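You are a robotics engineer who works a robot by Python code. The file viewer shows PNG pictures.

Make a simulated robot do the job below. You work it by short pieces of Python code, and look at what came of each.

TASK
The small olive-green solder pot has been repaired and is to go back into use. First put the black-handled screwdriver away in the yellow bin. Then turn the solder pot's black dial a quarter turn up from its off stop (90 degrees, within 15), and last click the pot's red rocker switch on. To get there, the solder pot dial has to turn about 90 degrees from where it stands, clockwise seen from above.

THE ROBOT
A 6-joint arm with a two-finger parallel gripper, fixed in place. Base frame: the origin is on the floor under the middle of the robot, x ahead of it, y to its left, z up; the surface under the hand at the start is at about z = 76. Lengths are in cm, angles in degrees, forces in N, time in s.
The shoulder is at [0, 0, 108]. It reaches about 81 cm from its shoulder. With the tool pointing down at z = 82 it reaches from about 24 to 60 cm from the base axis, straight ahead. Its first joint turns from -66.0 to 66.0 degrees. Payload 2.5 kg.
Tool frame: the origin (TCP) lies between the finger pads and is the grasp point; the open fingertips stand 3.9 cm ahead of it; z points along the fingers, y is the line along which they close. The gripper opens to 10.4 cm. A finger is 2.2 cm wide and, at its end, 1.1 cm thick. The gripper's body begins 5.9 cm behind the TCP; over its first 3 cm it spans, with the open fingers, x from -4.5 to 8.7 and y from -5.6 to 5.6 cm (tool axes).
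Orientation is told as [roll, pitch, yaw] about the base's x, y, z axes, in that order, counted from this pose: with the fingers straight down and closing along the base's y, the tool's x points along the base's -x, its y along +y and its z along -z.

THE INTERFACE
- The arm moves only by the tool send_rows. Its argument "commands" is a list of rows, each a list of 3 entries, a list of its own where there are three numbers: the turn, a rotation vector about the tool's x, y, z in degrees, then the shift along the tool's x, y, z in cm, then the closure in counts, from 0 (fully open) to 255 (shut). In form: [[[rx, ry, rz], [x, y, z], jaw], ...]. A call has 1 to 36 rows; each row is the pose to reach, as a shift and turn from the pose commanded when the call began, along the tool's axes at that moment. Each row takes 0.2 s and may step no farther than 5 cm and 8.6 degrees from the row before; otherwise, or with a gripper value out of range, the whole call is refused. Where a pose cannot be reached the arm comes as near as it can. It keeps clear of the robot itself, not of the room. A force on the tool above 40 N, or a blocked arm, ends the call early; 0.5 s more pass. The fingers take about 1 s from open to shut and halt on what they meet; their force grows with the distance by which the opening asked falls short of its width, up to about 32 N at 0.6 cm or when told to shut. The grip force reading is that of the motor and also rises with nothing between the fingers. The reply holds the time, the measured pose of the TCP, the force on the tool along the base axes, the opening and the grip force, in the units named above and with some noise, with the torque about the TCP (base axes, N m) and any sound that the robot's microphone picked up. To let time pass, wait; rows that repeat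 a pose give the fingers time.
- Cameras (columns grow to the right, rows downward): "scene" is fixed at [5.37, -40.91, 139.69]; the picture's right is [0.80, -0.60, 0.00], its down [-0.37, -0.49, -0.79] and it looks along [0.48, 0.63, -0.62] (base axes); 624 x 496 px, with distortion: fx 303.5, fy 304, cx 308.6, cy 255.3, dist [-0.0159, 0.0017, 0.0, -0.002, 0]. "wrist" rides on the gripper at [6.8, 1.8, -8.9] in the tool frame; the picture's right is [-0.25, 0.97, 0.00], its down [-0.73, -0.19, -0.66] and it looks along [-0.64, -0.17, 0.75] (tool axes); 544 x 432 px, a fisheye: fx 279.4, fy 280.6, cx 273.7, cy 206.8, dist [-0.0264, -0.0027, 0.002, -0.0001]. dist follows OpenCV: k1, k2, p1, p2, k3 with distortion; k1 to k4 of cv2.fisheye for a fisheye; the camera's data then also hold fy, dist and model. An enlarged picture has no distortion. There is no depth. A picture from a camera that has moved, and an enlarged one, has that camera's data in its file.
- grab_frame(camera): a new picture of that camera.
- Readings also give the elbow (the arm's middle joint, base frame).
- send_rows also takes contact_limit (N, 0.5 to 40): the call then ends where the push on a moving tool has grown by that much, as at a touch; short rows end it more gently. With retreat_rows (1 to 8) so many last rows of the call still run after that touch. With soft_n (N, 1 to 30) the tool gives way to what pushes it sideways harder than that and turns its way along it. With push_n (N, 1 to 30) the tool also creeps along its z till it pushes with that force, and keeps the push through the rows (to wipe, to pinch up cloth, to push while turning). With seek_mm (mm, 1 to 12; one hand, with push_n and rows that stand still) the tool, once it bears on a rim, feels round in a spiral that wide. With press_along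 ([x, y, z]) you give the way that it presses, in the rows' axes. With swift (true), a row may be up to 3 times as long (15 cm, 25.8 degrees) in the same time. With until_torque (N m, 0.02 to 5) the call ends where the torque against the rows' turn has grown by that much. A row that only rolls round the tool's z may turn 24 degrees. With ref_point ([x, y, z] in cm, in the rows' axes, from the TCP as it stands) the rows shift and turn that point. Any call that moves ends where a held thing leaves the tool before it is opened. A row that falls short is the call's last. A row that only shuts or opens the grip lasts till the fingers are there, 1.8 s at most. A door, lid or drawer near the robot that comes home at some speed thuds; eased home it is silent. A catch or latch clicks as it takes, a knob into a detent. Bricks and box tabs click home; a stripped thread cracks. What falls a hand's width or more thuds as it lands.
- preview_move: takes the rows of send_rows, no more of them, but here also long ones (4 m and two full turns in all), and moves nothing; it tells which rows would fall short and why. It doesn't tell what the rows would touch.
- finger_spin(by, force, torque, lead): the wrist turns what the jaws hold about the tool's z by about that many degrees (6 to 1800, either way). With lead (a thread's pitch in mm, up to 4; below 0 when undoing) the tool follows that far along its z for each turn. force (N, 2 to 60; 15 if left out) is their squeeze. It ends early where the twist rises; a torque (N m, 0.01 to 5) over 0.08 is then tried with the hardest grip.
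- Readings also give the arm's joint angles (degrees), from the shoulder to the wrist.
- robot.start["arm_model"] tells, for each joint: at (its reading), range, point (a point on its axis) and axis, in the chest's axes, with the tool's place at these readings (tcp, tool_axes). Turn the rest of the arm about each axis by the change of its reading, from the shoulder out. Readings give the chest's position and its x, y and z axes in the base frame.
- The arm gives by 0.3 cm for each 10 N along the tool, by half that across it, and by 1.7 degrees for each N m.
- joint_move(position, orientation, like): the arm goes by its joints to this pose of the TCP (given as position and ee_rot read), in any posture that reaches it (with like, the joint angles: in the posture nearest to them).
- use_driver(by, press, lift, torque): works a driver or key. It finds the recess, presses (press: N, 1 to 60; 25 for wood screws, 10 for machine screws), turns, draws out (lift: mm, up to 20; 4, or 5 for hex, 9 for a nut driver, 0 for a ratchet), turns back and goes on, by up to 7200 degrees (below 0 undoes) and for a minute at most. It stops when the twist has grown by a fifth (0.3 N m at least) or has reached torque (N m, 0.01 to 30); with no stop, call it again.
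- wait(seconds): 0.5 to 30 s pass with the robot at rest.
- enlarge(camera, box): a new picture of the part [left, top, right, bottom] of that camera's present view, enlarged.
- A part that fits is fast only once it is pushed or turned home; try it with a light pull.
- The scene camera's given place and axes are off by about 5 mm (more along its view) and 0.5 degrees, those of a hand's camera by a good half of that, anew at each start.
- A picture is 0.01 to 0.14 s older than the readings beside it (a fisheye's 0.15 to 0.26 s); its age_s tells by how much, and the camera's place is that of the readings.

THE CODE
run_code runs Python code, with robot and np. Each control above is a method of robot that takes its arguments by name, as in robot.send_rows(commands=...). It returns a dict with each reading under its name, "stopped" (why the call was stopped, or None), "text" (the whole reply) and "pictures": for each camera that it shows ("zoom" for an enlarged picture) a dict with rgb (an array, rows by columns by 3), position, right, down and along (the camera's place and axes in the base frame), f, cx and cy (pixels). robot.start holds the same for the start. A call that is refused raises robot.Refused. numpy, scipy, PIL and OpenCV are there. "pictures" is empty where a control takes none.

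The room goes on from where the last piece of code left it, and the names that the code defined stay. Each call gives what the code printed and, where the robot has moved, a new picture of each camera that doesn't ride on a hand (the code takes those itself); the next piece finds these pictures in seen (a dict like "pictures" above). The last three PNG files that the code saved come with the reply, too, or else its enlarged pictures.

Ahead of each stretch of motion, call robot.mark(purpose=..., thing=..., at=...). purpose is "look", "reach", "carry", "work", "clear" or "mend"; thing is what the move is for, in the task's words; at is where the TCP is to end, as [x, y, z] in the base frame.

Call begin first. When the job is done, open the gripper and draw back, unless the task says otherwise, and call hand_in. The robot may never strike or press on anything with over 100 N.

Request:
begin()

```text
The code runs in /workdir/runs/start0.
t: 0.0
position: [41.86, 3.6, 115.08]
ee_rot: [0.0, 0.0, 0.0]
wrist_force: [-0.9, 0.4, 0.4]
wrist_torque: [0.0, -0.02, 0.01]
width: 10.4
grasp_force: 0.1
joint angles: [-4.8, 22.1, 0.0, 77.1, -29.4, 96.8, -24.6]
elbow: [14.92, 1.49, 137.72]
chest position: [-0.05, 0.02, 108.04]
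chest axes: [[1.0, -0.0002, 0.0], [0.0002, 1.0, 0.0], [0.0, 0.0, 1.0]]
at 0 s; pictures: scene
```

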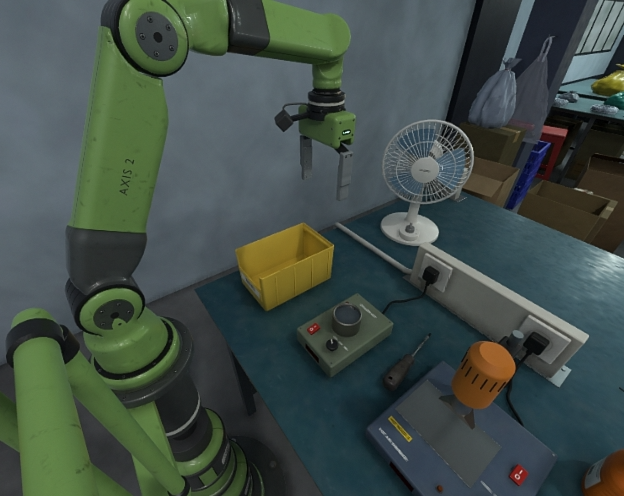

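```python
from PIL import Image
import cv2
print(robot.start.keys())
print(robot.start['arm_model'])
def save(p,name,scale=1):
    im=Image.fromarray(p['rgb'])
    if scale!=1: im=im.resize((int(im.width*scale),int(im.height*scale)),Image.LANCZOS)
    im.save(name)
r=robot.grab_frame(camera='wrist'); w0=r['pictures']['wrist']; save(w0,'w0.png',2)
print({k:v for k,v in w0.items() if k!='rgb'})
r=robot.enlarge(camera='scene',box=[280,280,440,400]); z0=r['pictures']['zoom']; save(z0,'z0.png')
print({k:v for k,v in z0.items() if k!='rgb'}, z0['rgb'].shape)
r=robot.grab_frame(camera='scene'); s0=r['pictures']['scene']; save(s0,'s0.png',2)
print({k:v for k,v in s0.items() if k!='rgb'})
```

```text
dict_keys(['stopped', 'text', 't', 'position', 'ee_rot', 'wrist_force', 'wrist_torque', 'width', 'grasp_force', 'joint angles', 'elbow', 'chest position', 'chest axes', 'pictures', 'arm_model'])
{'at': [-4.81, 22.14, 0.0, 77.09, -29.4, 96.84, -24.6], 'range': [[-64.0, 64.0], [-84.0, 118.0], [0.0, 0.0], [2.0, 147.0], [-164.0, 164.0], [-164.0, 164.0], [-172.0, 172.0]], 'point': [[0.0, 0.0, -11.5], [0.0, 0.0, 0.0], [3.72, 0.31, 9.17], [14.92, 1.25, 29.54], [23.85, 2.01, 30.85], [41.91, 3.52, 27.91], [41.91, 3.53, 21.51]], 'axis': [[0.0, 0.0, -1.0], [-0.0838, 0.9965, 0.0], [0.0, 0.0, 0.0], [-0.0838, 0.9965, 0.0], [0.9836, 0.0827, -0.1604], [0.3608, 0.7874, -0.4997], [0.0004, 0.0004, -1.0]], 'slides': [False, False, False, False, False, False, False], 'tcp': [41.92, 3.53, 7.06], 'tool_axes': [[-1.0, 0.0001, -0.0004], [0.0001, 1.0, 0.0004], [0.0004, 0.0004, -1.0]]}
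{'position': array([ 35.09,   5.38, 123.99]), 'right': array([ 2.533e-01,  9.674e-01, -6.000e-04]), 'down': array([ 0.7285, -0.1904,  0.658 ]), 'along': array([ 0.6365, -0.1671, -0.753 ]), 'f': 279.4, 'cx': 273.7, 'cy': 206.8, 'fy': 280.6, 'dist': array([-0.0264, -0.0027,  0.002 , -0.0001]), 'model': 'fisheye', 'age_s': 0.181}
{'position': array([  5.37, -40.91, 139.69]), 'right': array([ 0.7967, -0.6044,  0.    ]), 'down': array([-0.3731, -0.4918, -0.7867]), 'along': array([ 0.4755,  0.6267, -0.6174]), 'f': 1173.7, 'cx': 110.5, 'cy': -81.0, 'age_s': 0.101} (497, 624, 3)
{'position': array([  5.37, -40.91, 139.69]), 'right': array([ 0.7967, -0.6044,  0.    ]), 'down': array([-0.3731, -0.4918, -0.7867]), 'along': array([ 0.4755,  0.6267, -0.6174]), 'f': 303.5, 'cx': 308.6, 'cy': 255.3, 'fy': 304.0, 'dist': array([-0.0159,  0.0017,  0.    , -0.002 ,  0.    ]), 'model': 'radial', 'age_s': 0.101}
at 0 s; pictures: w0.png, z0.png, s0.png
```

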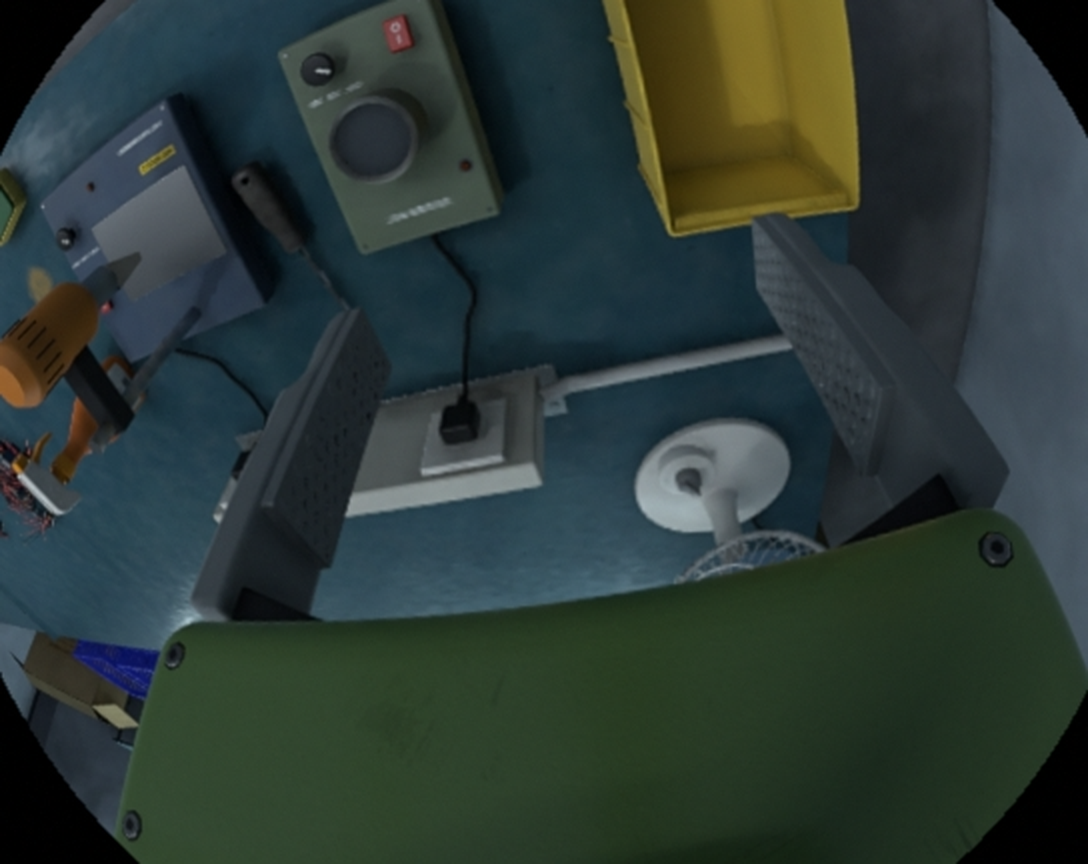

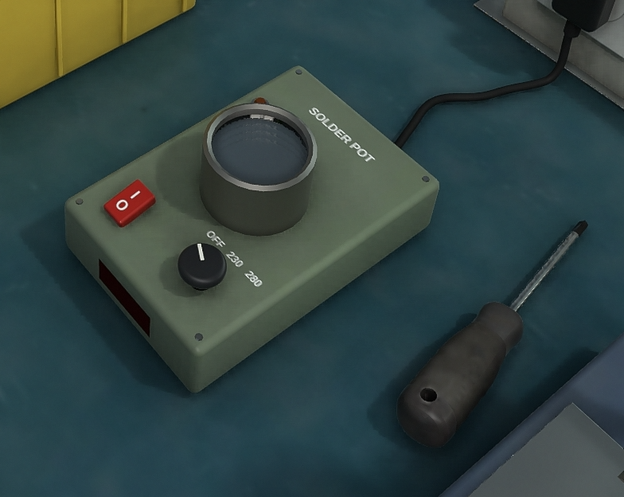

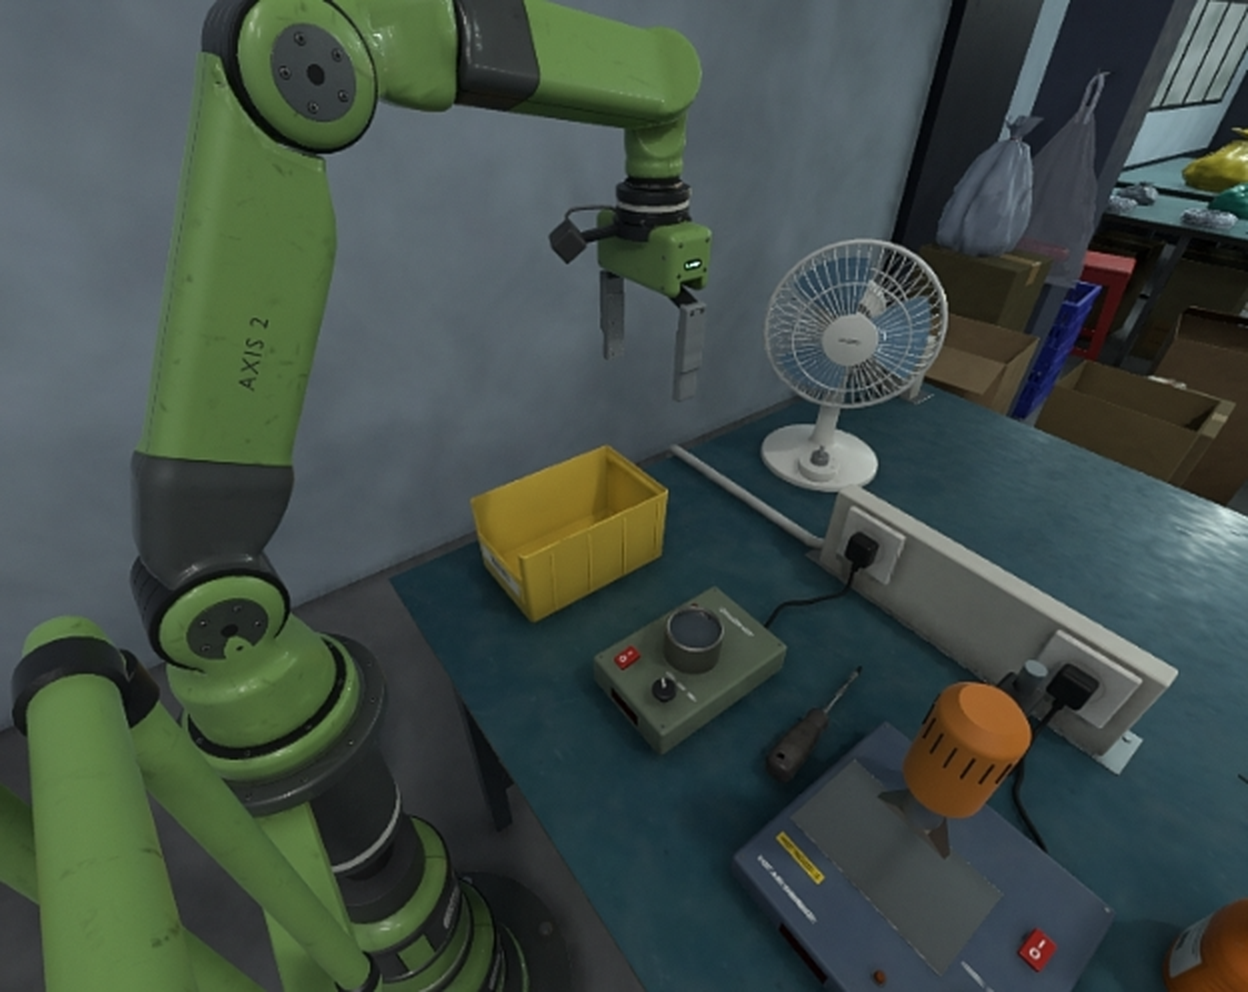

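```python
from scipy.spatial.transform import Rotation as Rot
def ray(p,u,v):
    fy=p.get('fy',p['f'])
    K=np.array([[p['f'],0,p['cx']],[0,fy,p['cy']],[0,0,1.]])
    pt=np.array([[[u,v]]],float)
    m=p.get('model')
    if m=='fisheye': x,y=cv2.fisheye.undistortPoints(pt,K,np.array(p['dist'],float))[0,0]
    elif m: x,y=cv2.undistortPoints(pt,K,np.array(p['dist'],float))[0,0]
    else: x,y=(u-p['cx'])/p['f'],(v-p['cy'])/fy
    d=x*np.array(p['right'])+y*np.array(p['down'])+np.array(p['along'])
    return np.array(p['position'],float),d/np.linalg.norm(d)
def onz(p,u,v,z):
    o,d=ray(p,u,v); return o+d*(z-o[2])/d[2]
def tri(*obs):
    A=np.zeros((3,3));b=np.zeros(3);rs=[]
    for p,u,v in obs:
        o,d=ray(p,u,v);M=np.eye(3)-np.outer(d,d);A+=M;b+=M@o;rs.append((o,M))
    X=np.linalg.solve(A,b)
    return X.round(2),[round(float(np.linalg.norm(M@(X-o))),2) for o,M in rs]
def proj(p,X):
    X=np.array(X,float)-p['position']
    c=np.array([X@p['right'],X@p['down'],X@p['along']])
    fy=p.get('fy',p['f'])
    K=np.array([[p['f'],0,p['cx']],[0,fy,p['cy']],[0,0,1.]])
    m=p.get('model')
    if m=='fisheye': return cv2.fisheye.projectPoints(c.reshape(1,1,3),np.zeros(3),np.zeros(3),K,np.array(p['dist'],float))[0][0,0]
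    if m: return cv2.projectPoints(c.reshape(1,3),np.zeros(3),np.zeros(3),K,np.array(p['dist'],float))[0][0,0]
    return np.array([p['f']*c[0]/c[2]+p['cx'],fy*c[1]/c[2]+p['cy']])
def zoom(cam,box,name,scale=1):
    p=robot.enlarge(camera=cam,box=box)['pictures']['zoom']; save(p,name,scale); return p
wz1=zoom('wrist',[100,0,270,160],'wz1.png',2)
sz1=zoom('scene',[225,215,345,315],'sz1.png',2)
wz2=zoom('wrist',[290,0,450,130],'wz2.png',2)
print(wz1['rgb'].shape,sz1['rgb'].shape,wz2['rgb'].shape)
```

```text
(544, 544, 3) (497, 624, 3) (544, 544, 3)
at 0 s; pictures: wz1.png, sz1.png, wz2.png
```

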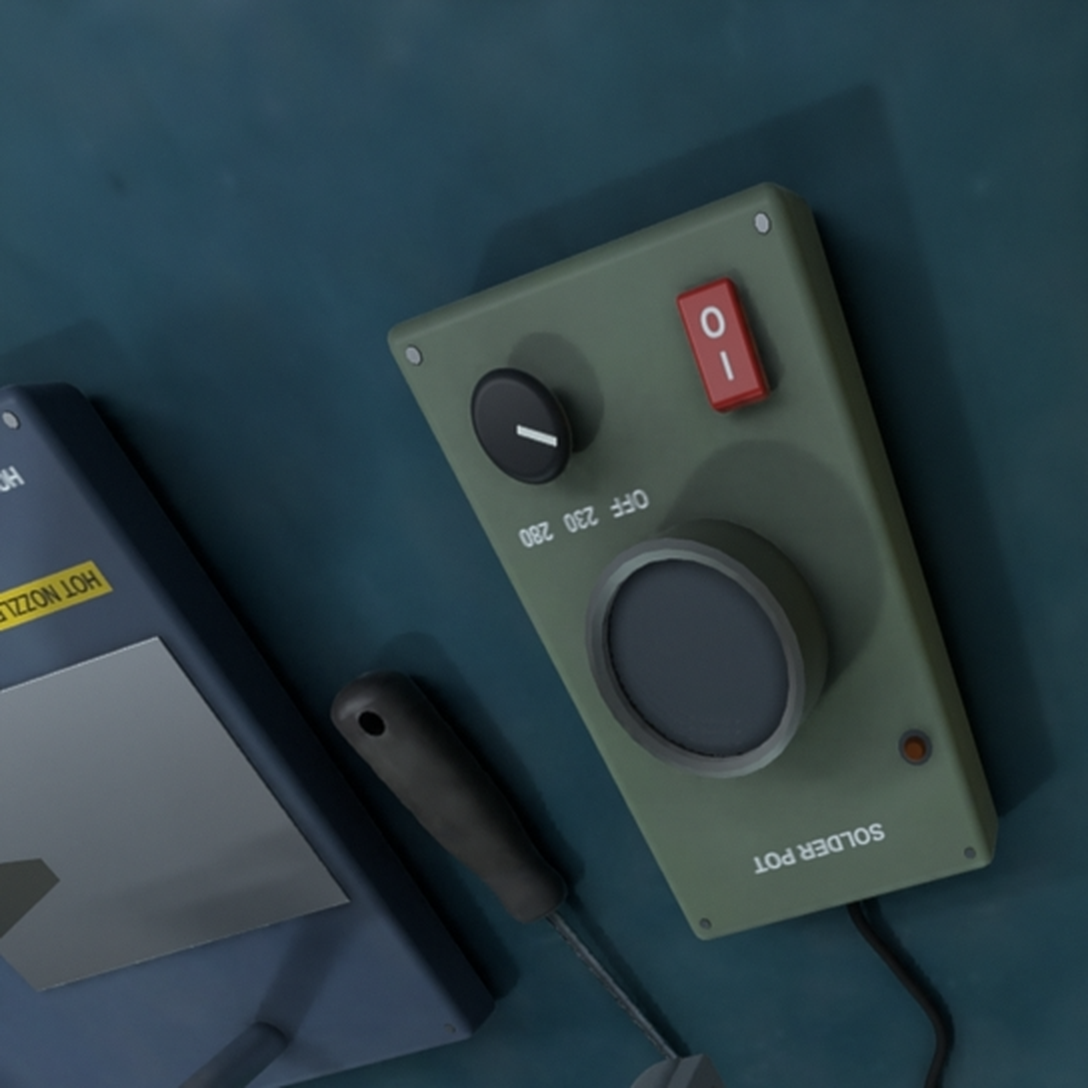

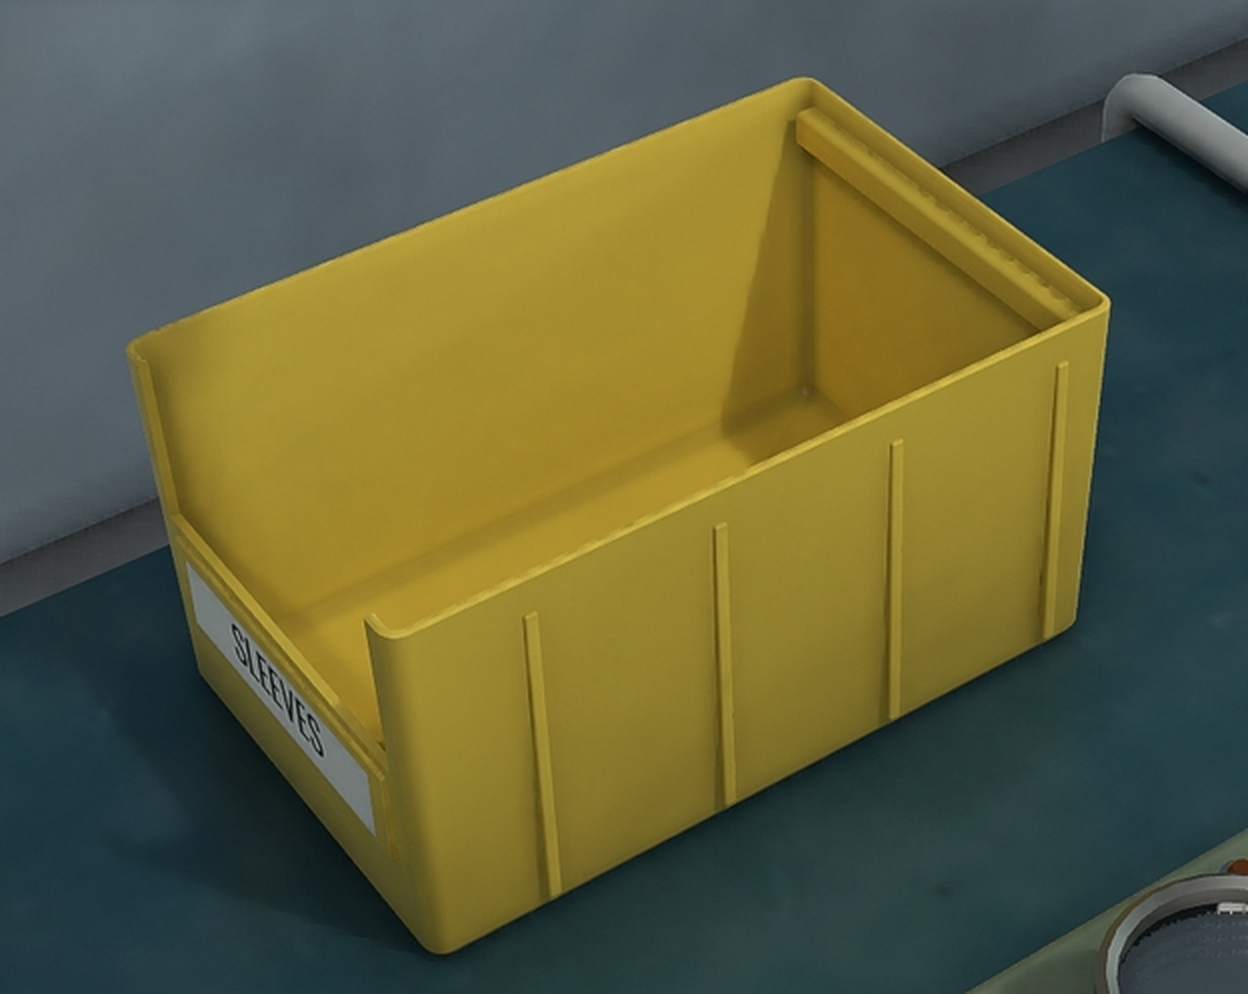

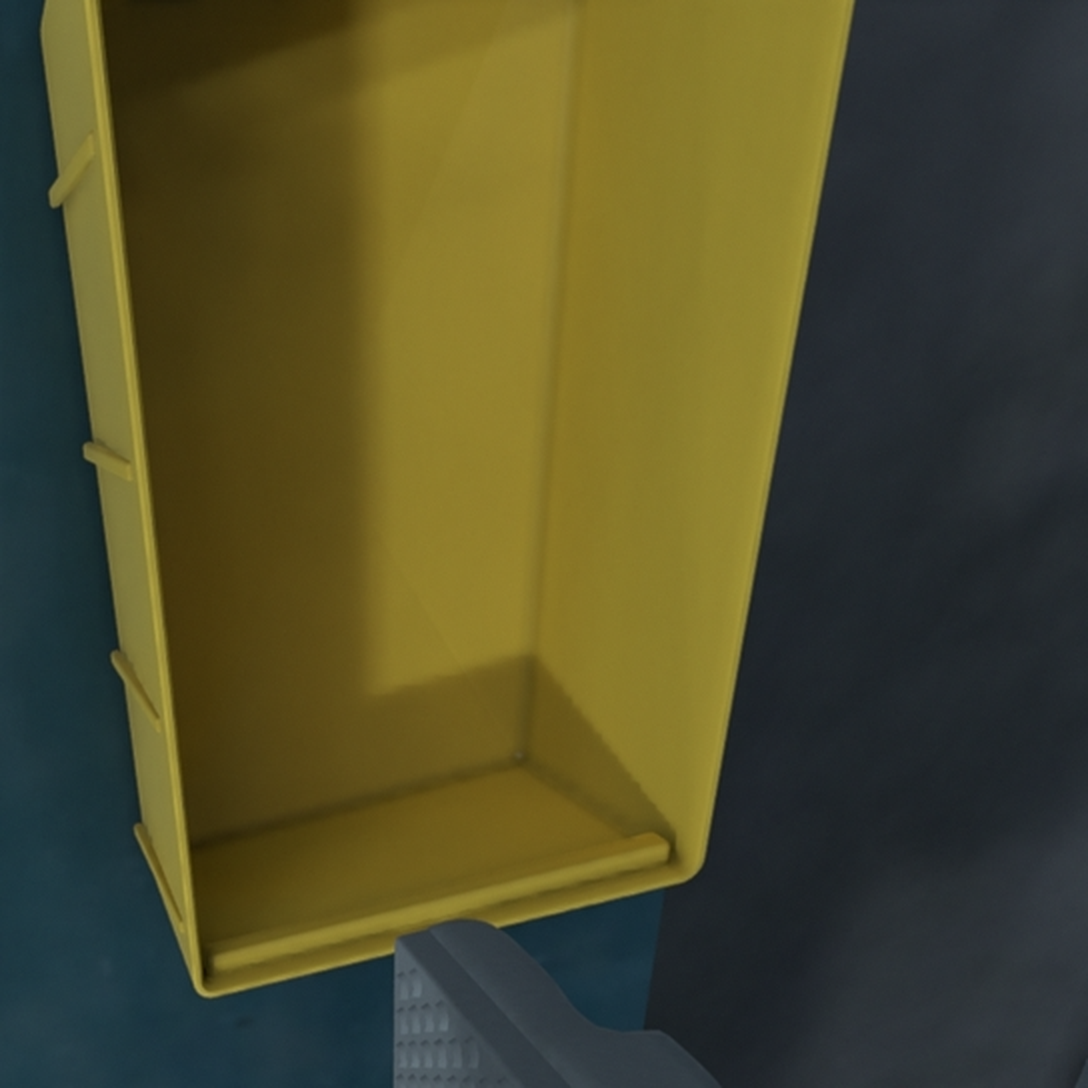

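```python
def h(p,u,v,s=2): return (p,(u+.5)/s-.5,(v+.5)/s-.5)
pts={
'screwFL':[(z0,79.5,201.5),h(wz1,762,222)],
'screwFR':[(z0,199,337),h(wz1,413,355)],
'screwBR':[(z0,426,179),h(wz1,705,923)],
'screwBL':[(z0,299,72),h(wz1,969,852)],
'O':[(z0,123,205),h(wz1,712,322)],
'I':[(z0,135,194.5),h(wz1,727,366)],
'ptr_in':[(z0,202,260),h(wz1,518,430)],
'ptr_out':[(z0,199,244),h(wz1,556,442)],
'hole':[(z0,428.5,395),h(wz1,371,722)],
'neck':[(z0,514,308),h(wz1,551,914)],
'pot':[(z0,260,146),h(wz1,695,657)],
'binBR':[h(sz1,1108,300),h(wz2,203,994)],
'binBL':[h(sz1,806,78),h(wz2,700,878)],
'bin_in':[h(sz1,806,392),h(wz2,519,757)],
'rib4':[h(sz1,1063,364),h(wz2,181,928)],
'rib3':[h(sz1,897,441),h(wz2,156,726)],
'rib2':[h(sz1,721,525),h(wz2,129,470)],
'rib1':[h(sz1,531,614),h(wz2,91,146)],
'rib1b':[h(sz1,556,897),h(wz2,52,198)],
'rib2b':[h(sz1,730,804),h(wz2,86,452)],
}
for k,v in pts.items(): print(k,tri(*v))
for n,(u,v) in {'FLtop':(130,348),'FRtop':(385,636)}.items(): print(n,onz(*h(sz1,u,v),87.5))
for n,(u,v) in {'FLb':(200,672),'FRb':(437,954),'BRb':(1075,625)}.items(): print(n,onz(*h(sz1,u,v),76))
for z in (76.3,77,77.5): print('tip',onz(z0,585,222,z), 'butt',onz(z0,418,435,z))
sz2=zoom('scene',[370,320,450,400],'sz2.png',2)
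sz3=zoom('scene',[350,310,590,496],'sz3.png',2)
wz3=zoom('wrist',[0,40,190,240],'wz3.png',2)
```

```text
screwFL (array([31.16, -3.13, 81.89]), [0.4, 0.4])
screwFR (array([ 31.09, -14.48,  81.62]), [0.37, 0.37])
screwBR (array([ 49.49, -14.64,  81.38]), [0.51, 0.51])
screwBL (array([49.44, -3.29, 81.69]), [0.57, 0.57])
O (array([32.78, -5.33, 82.5 ]), [0.43, 0.43])
I (array([33.76, -5.3 , 82.7 ]), [0.4, 0.4])
ptr_in (array([ 33.54, -11.73,  83.47]), [0.38, 0.38])
ptr_out (array([ 34.09, -10.81,  83.49]), [0.4, 0.4])
hole (array([ 39.64, -23.86,  79.55]), [0.4, 0.4])
neck (array([ 48.69, -22.72,  77.85]), [0.66, 0.66])
pot (array([40.18, -8.85, 85.73]), [0.58, 0.58])
binBR (array([51.7 ,  9.57, 89.46]), [0.65, 0.65])
binBL (array([51.43, 23.42, 90.14]), [0.58, 0.58])
bin_in (array([50.68, 22.63, 78.75]), [0.59, 0.59])
rib4 (array([49.92,  9.29, 88.24]), [0.6, 0.6])
rib3 (array([44.07,  9.23, 88.49]), [0.53, 0.53])
rib2 (array([38.34,  9.29, 88.51]), [0.49, 0.49])
rib1 (array([32.68,  9.34, 88.51]), [0.36, 0.36])
rib1b (array([32.62,  9.34, 78.13]), [0.39, 0.39])
rib2b (array([38.36,  9.31, 78.14]), [0.44, 0.44])
FLtop [30.41032331 26.6333545  87.5       ]
FRtop [30.07897533 11.62174937 87.5       ]
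FLb [30.17835486 25.20968257 76.        ]
FRb [30.10045651 11.01175391 76.        ]
BRb [52.95057994 10.61179452 76.        ]
tip [ 59.54893493 -21.1787464   76.3       ] butt [ 39.60323673 -24.31728708  76.3       ]
tip [ 58.95065043 -21.39663373  77.        ] butt [ 39.22520761 -24.50051628  77.        ]
tip [ 58.52330436 -21.55226753  77.5       ] butt [ 38.95518681 -24.63139428  77.5       ]
at 0 s; pictures: sz2.png, sz3.png, wz3.png
```

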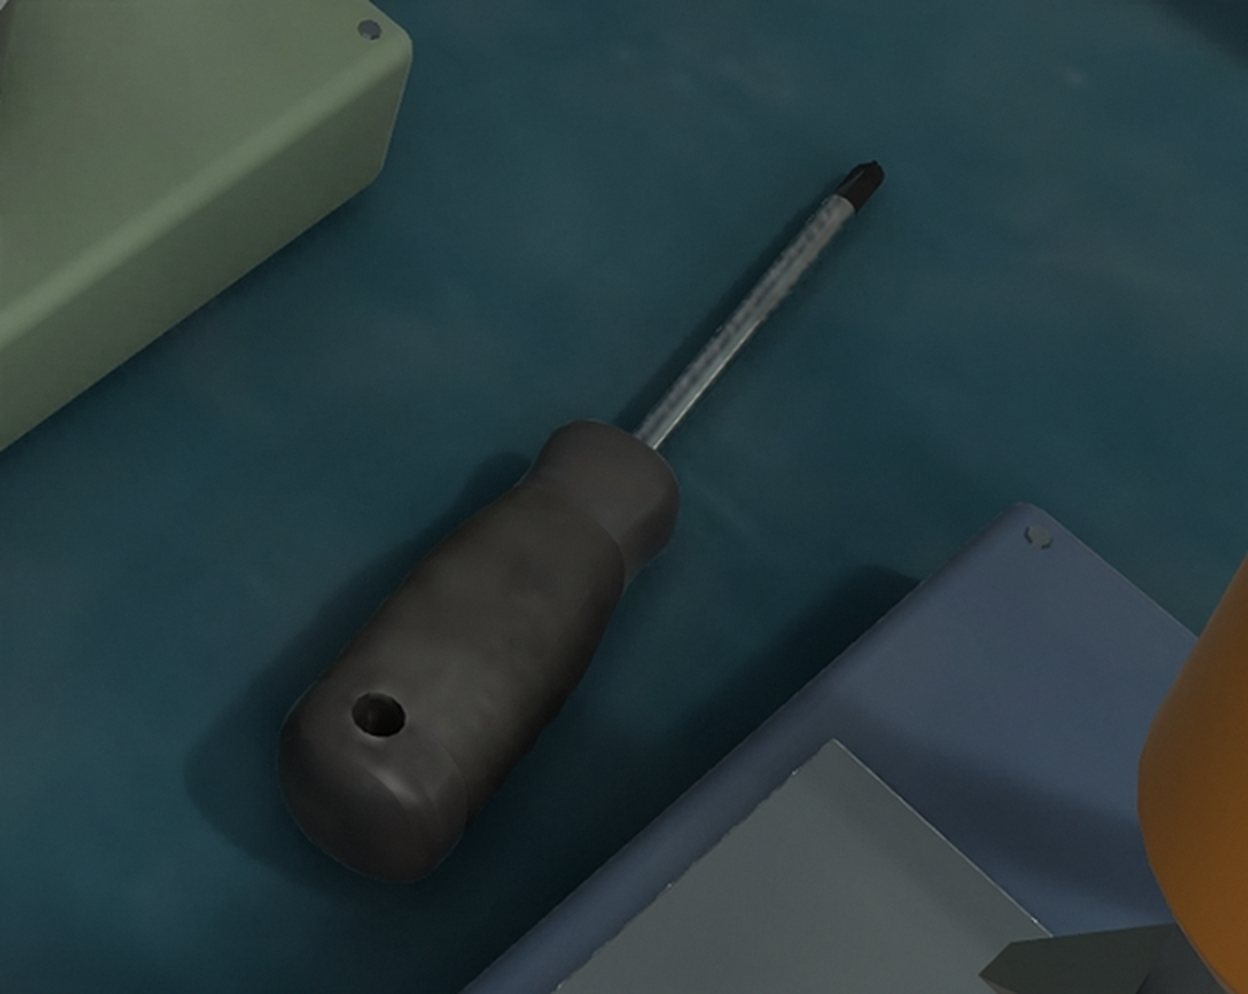

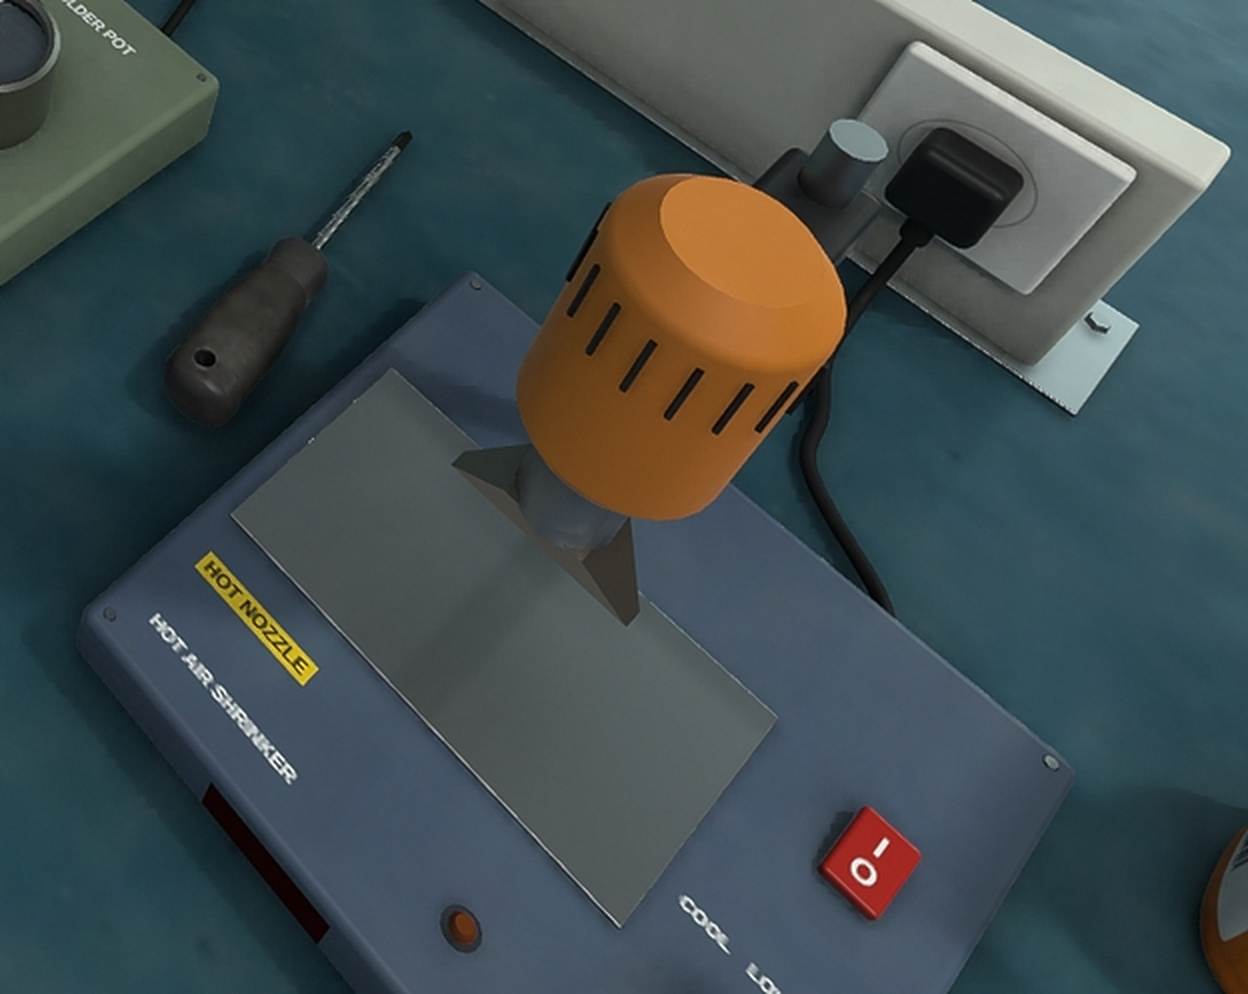

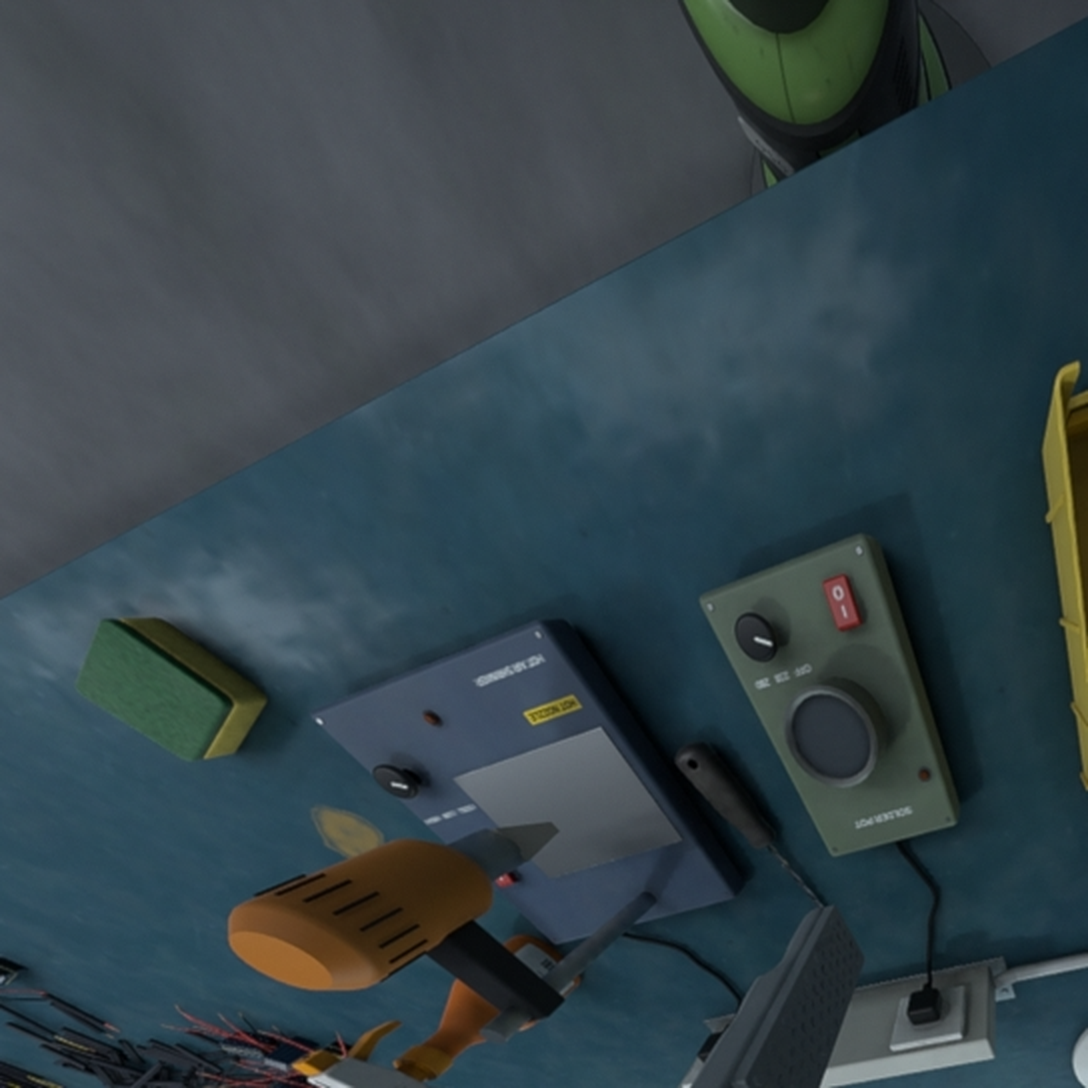

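```python
pts2={
'blueFL':[h(sz3,109,614),h(wz1,11,420)],
'blueBL':[h(sz3,475,284),h(wz1,450,1028)],
'plateFL':[h(sz3,231,515),h(wz1,158,637)],
'plateBL':[h(sz3,393,368),h(wz1,349,902)],
'plateFR':[h(sz3,620,927),h(wz3,454,776)],
'plateBR':[h(sz3,777,717),h(wz3,551,877)],
'orangetop':[h(sz3,738,242),h(wz3,283,958)],
'nozzleL':[h(sz3,452,464),h(wz1,59,881)],
'led':[h(sz3,461,927),h(wz3,431,718)],
}
for k,v in pts2.items(): print(k,tri(*v))
print(tri(h(sz1,385,636),h(wz3,1060,372)))
```

```text
blueFL (array([ 28.97, -28.55,  80.08]), [0.26, 0.26])
blueBL (array([ 51.44, -28.77,  79.87]), [0.41, 0.41])
plateFL (array([ 35.22, -28.89,  80.11]), [0.33, 0.33])
plateBL (array([ 45.22, -29.01,  80.06]), [0.36, 0.36])
plateFR (array([ 35.05, -44.83,  79.91]), [0.34, 0.34])
plateBR (array([ 45.08, -44.96,  79.84]), [0.32, 0.32])
orangetop (array([ 40.09, -37.1 , 103.27]), [0.34, 0.34])
nozzleL (array([ 40.36, -33.73,  85.78]), [0.0, 0.0])
led (array([ 31.03, -41.81,  80.15]), [0.23, 0.23])
(array([28.85,  9.74, 89.64]), [0.32, 0.32])
at 0 s; pictures: none, as the robot has not moved
```

```python
g1=zoom('scene',[250,70,400,210],'g1.png',2)
im=cv2.imread('g1.png')
P0=np.array(robot.start['position'])
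def T(v): return P0+np.array([-v[0],v[1],-v[2]])
for v in [(0,0,0),(1.1,5.2,3.9),(-1.1,5.2,3.9),(1.1,-6.3,3.9),(-1.1,-6.3,3.9),(6.8,1.8,-8.9)]+[(x,y,z) for x in(-4.5,4.5) for y in (-5.6,5.6) for z in(-5.9,-8.9)]:
    u=proj(g1,T(v))*2+.5; cv2.circle(im,(int(u[0]),int(u[1])),4,(0,0,255),-1); cv2.putText(im,str(v),(int(u[0])+5,int(u[1])),0,0.4,(255,255,255))
cv2.imwrite('g1.png',im)
```

```text
at 0 s; pictures: g1.png
```

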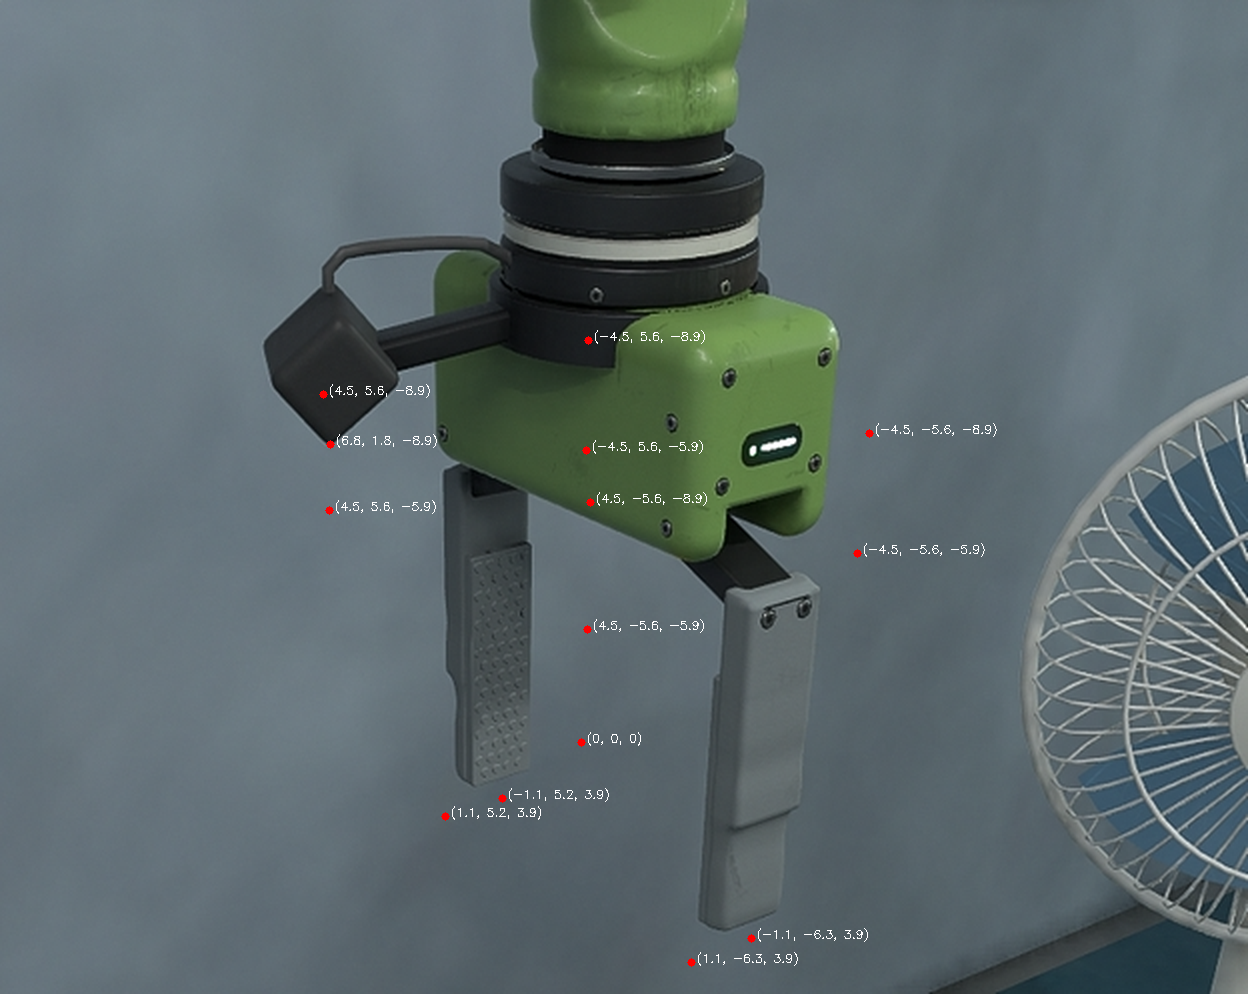

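```python
R0=np.diag([-1.,1,-1])
def Rm(rpy): return Rot.from_euler('xyz',rpy,degrees=True).as_matrix()@R0
state={'p':np.array(robot.start['position'],float),'R':Rm(robot.start['ee_rot']),'jaw':0}
def show(r):
    print({k:r.get(k) for k in ('stopped','t','position','ee_rot','wrist_force','wrist_torque','width','grasp_force','joint angles')})
def to_rows(poses):
    rows=[]
    for p,R,j in poses:
        rv=Rot.from_matrix(state['R'].T@R).as_rotvec(degrees=True)
        sh=state['R'].T@(np.array(p)-state['p'])
        rows.append([[round(float(x),3) for x in rv],[round(float(x),3) for x in sh],int(round(j))])
    return rows
def send(poses,**kw):
    r=robot.send_rows(commands=to_rows(poses),**kw)
    if r['stopped']:
        state.update(p=np.array(r['position'],float),R=Rm(r['ee_rot']),jaw=poses[-1][2])
    else:
        state.update(p=np.array(poses[-1][0],float),R=poses[-1][1],jaw=poses[-1][2])
    print(r['text']); return r
def path(wps,rpy=None,jaw=None,step=3.0,blend=4.0,rspan=(0,1),jspan=(0,1),n=None):
    P=[state['p']]+[np.array(w,float) for w in wps]
    pts=[P[0]]
    for i in range(1,len(P)-1):
        a,b,c=P[i-1],P[i],P[i+1]
        la,lc=np.linalg.norm(a-b),np.linalg.norm(c-b)
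        s=b+(a-b)/la*min(blend,la/2); e=b+(c-b)/lc*min(blend,lc/2)
        for t in np.linspace(0,1,15): pts.append((1-t)**2*s+2*t*(1-t)*b+t*t*e)
    pts.append(P[-1]); pts=np.array(pts)
    L=np.r_[0,np.cumsum(np.linalg.norm(np.diff(pts,axis=0),axis=1)+1e-9)]
    R1=state['R'] if rpy is None else Rm(rpy)
    rv=Rot.from_matrix(state['R'].T@R1).as_rotvec()
    j0=state['jaw']; j1=j0 if jaw is None else jaw
    if n is None: n=int(max(3,np.ceil(1.5*L[-1]/step),np.ceil(1.5*np.degrees(np.linalg.norm(rv))/7.5/(rspan[1]-rspan[0]))))
    out=[]
    for k in range(1,n+1):
        t=k/n; s=3*t*t-2*t**3
        p=np.array([np.interp(s*L[-1],L,pts[:,i]) for i in range(3)])
        sr=np.clip((s-rspan[0])/(rspan[1]-rspan[0]),0,1); sj=np.clip((s-jspan[0])/(jspan[1]-jspan[0]),0,1)
        out.append((p,state['R']@Rot.from_rotvec(rv*sr).as_matrix(),j0+(j1-j0)*sj))
    return out
wf0=zoom('wrist',[130,90,470,260],'wf0.png',2)
ps=path([(43,-16,106),(44,-23.2,92)],rpy=(0,0,7),jaw=125,step=4,blend=12)
print(len(ps),robot.preview_move(commands=to_rows(ps))['text'])
robot.mark(purpose='reach',thing='black-handled screwdriver',at=[44,-23.2,81])
r1=send(ps)
w1=robot.grab_frame(camera='wrist')['pictures']['wrist']; save(w1,'w1.png',2)
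wf1=zoom('wrist',[130,90,470,260],'wf1.png',2)
```

```text
14 every row is in reach
t: 3.2
position: [44.03, -23.48, 91.89]
ee_rot: [-0.1, 0.0, 6.9]
wrist_force: [0.1, -0.1, 0.2]
wrist_torque: [0.0, -0.03, 0.01]
width: 5.29
grasp_force: 0.1
joint angles: [27.9, 49.7, 0.0, 78.5, -16.3, 60.7, -51.1]
elbow: [23.79, -12.65, 127.42]
joints allow a turn about the tool's z of: [220.0, -120.0]
chest position: [-0.05, 0.02, 108.04]
chest axes: [[1.0, 0.0, 0.0], [0.0, 1.0, 0.0], [0.0, 0.0, 1.0]]
at 3 s; pictures: scene, wf0.png, w1.png, wf1.png
```

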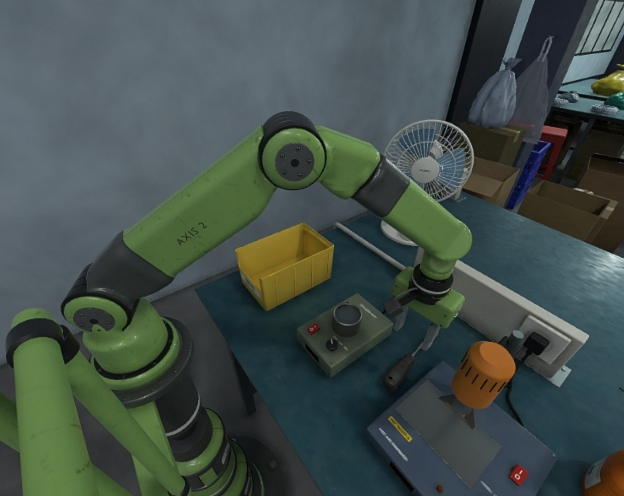

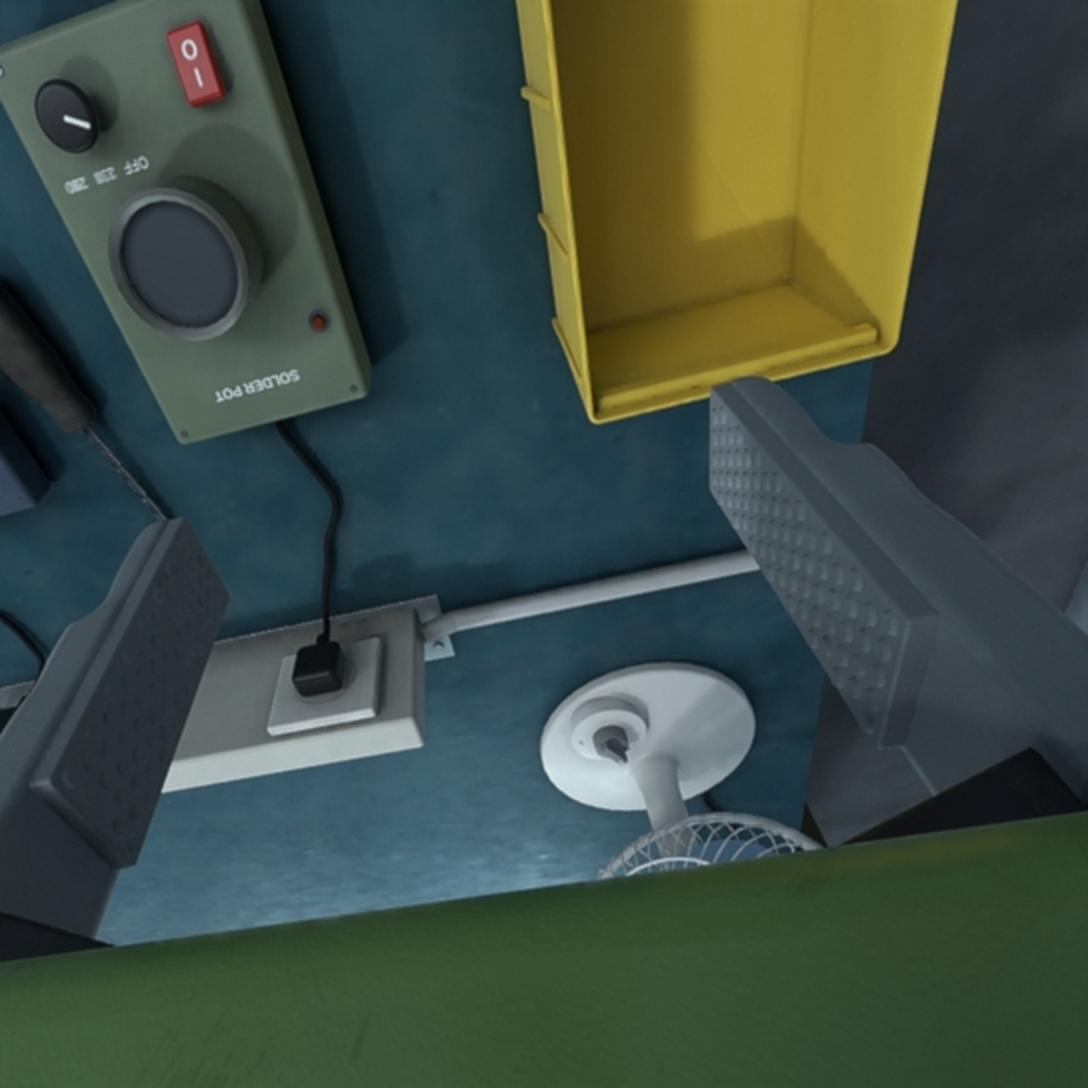

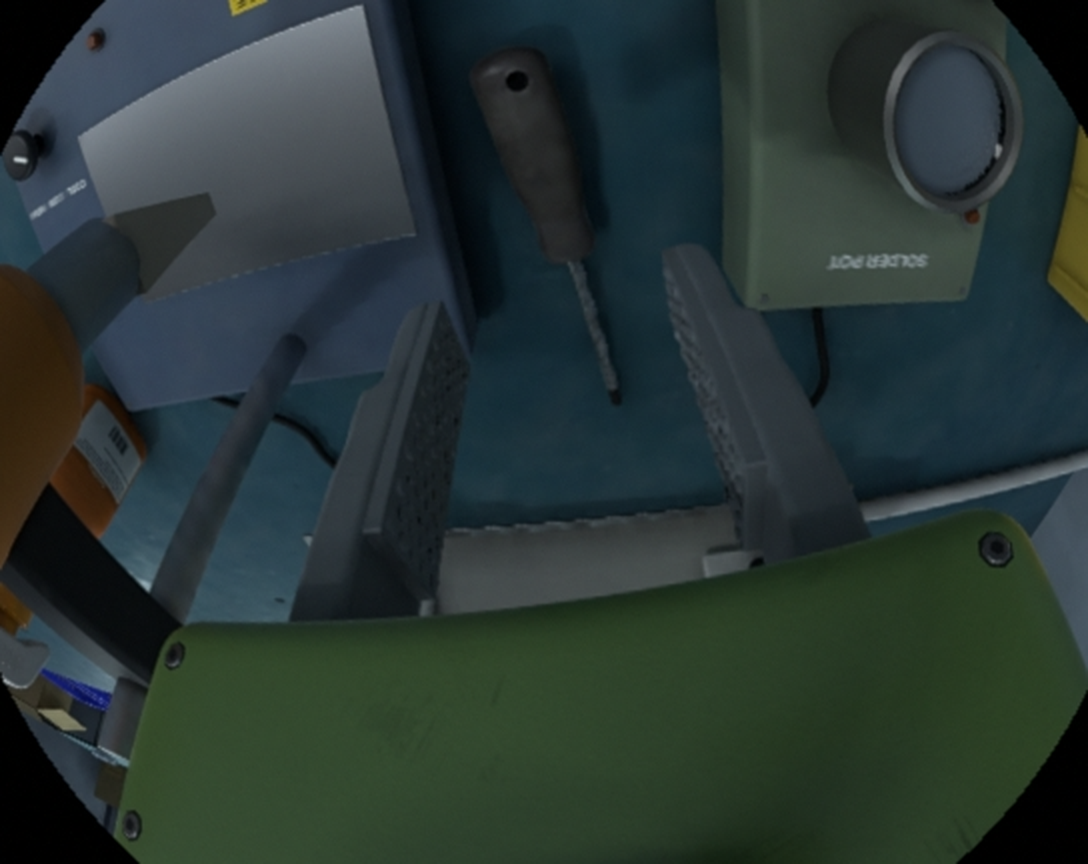

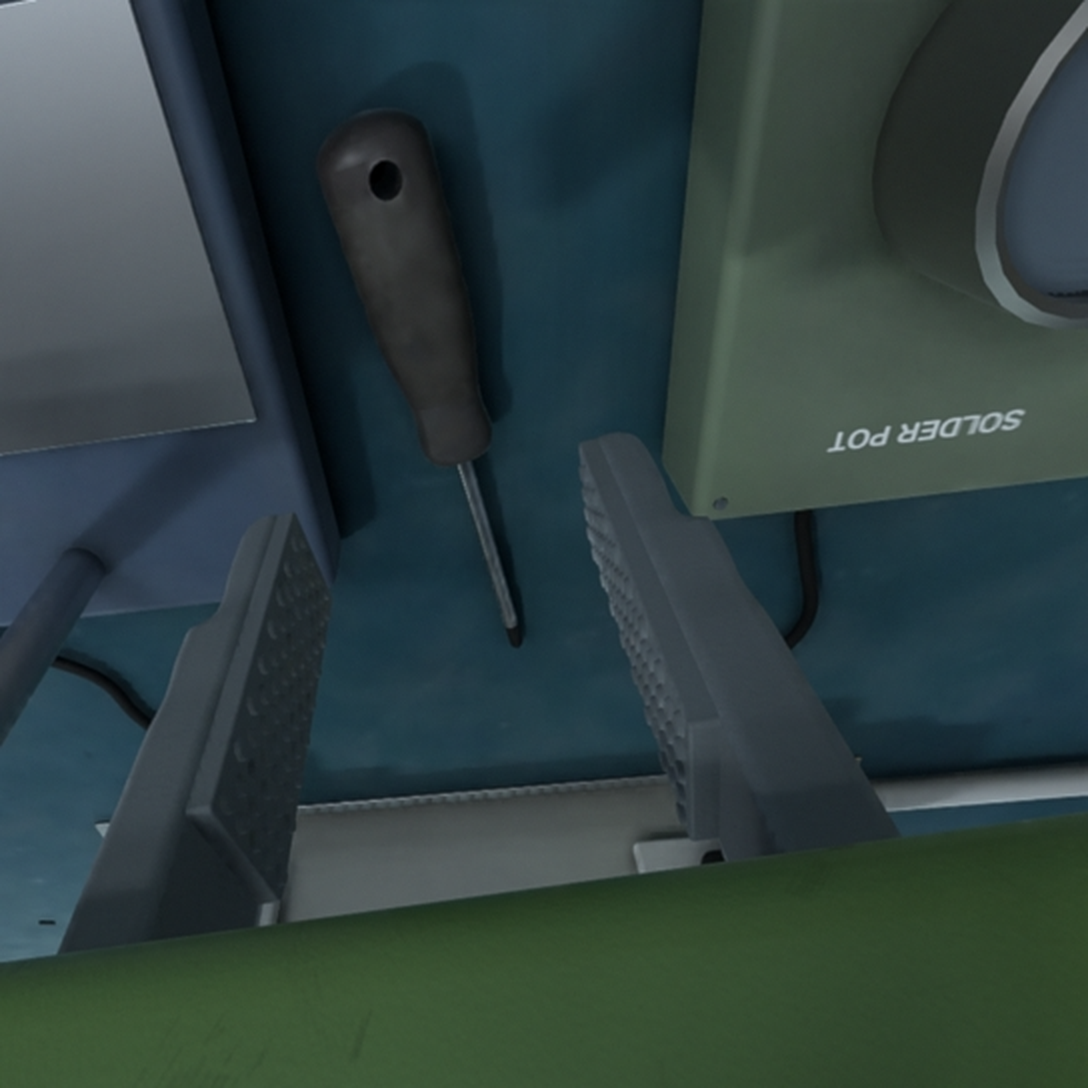

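```python
def intool(r,X): return Rm(r['ee_rot']).T@(np.array(X)-np.array(r['position']))
def finger(p,r,u,v,y):
    o,d=ray(*h(p,u,v)); R=Rm(r['ee_rot']); o=intool(r,o); d=R.T@d
    return (o+d*(y-o[1])/d[1]).round(2),(o+d*(3.9-o[2])/d[2]).round(2)
print(finger(wf0,robot.start,184,518,-5.2),finger(wf0,robot.start,229,597,-5.2),finger(wf0,robot.start,711,389,5.2),finger(wf0,robot.start,710,487,5.2),sep='\n')
print(finger(wf1,r1,294,513,-2.65),finger(wf1,r1,331,594,-2.65),finger(wf1,r1,580,443,2.65),sep='\n')
print(w1['position'],wf1['position'],intool(r1,w1['position']))
wz4=zoom('wrist',[370,0,530,110],'wz4.png',2)
wz5=zoom('wrist',[190,10,390,215],'wz5.png',2)
g2=zoom('scene',[370,270,480,370],'g2.png',2)
```

```text
(array([ 0.78, -5.2 ,  4.23]), array([ 0.93, -5.03,  3.9 ]))
(array([-1.4 , -5.2 ,  4.27]), array([-1.17, -5.01,  3.9 ]))
(array([1.48, 5.2 , 2.66]), array([0.92, 5.57, 3.9 ]))
(array([-0.37,  5.2 ,  2.7 ]), array([-1.1 ,  5.55,  3.9 ]))
(array([ 0.31, -2.65,  4.21]), array([ 0.46, -2.54,  3.9 ]))
(array([-1.93, -2.65,  4.3 ]), array([-1.67, -2.51,  3.9 ]))
(array([ 3.52,  2.65, -2.37]), array([0.46, 3.33, 3.9 ]))
[ 37.15 -22.34 100.77] [ 37.15 -22.34 100.77] [ 6.69321452  1.94278332 -8.88340433]
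at 3 s; pictures: wz4.png, wz5.png, g2.png
```

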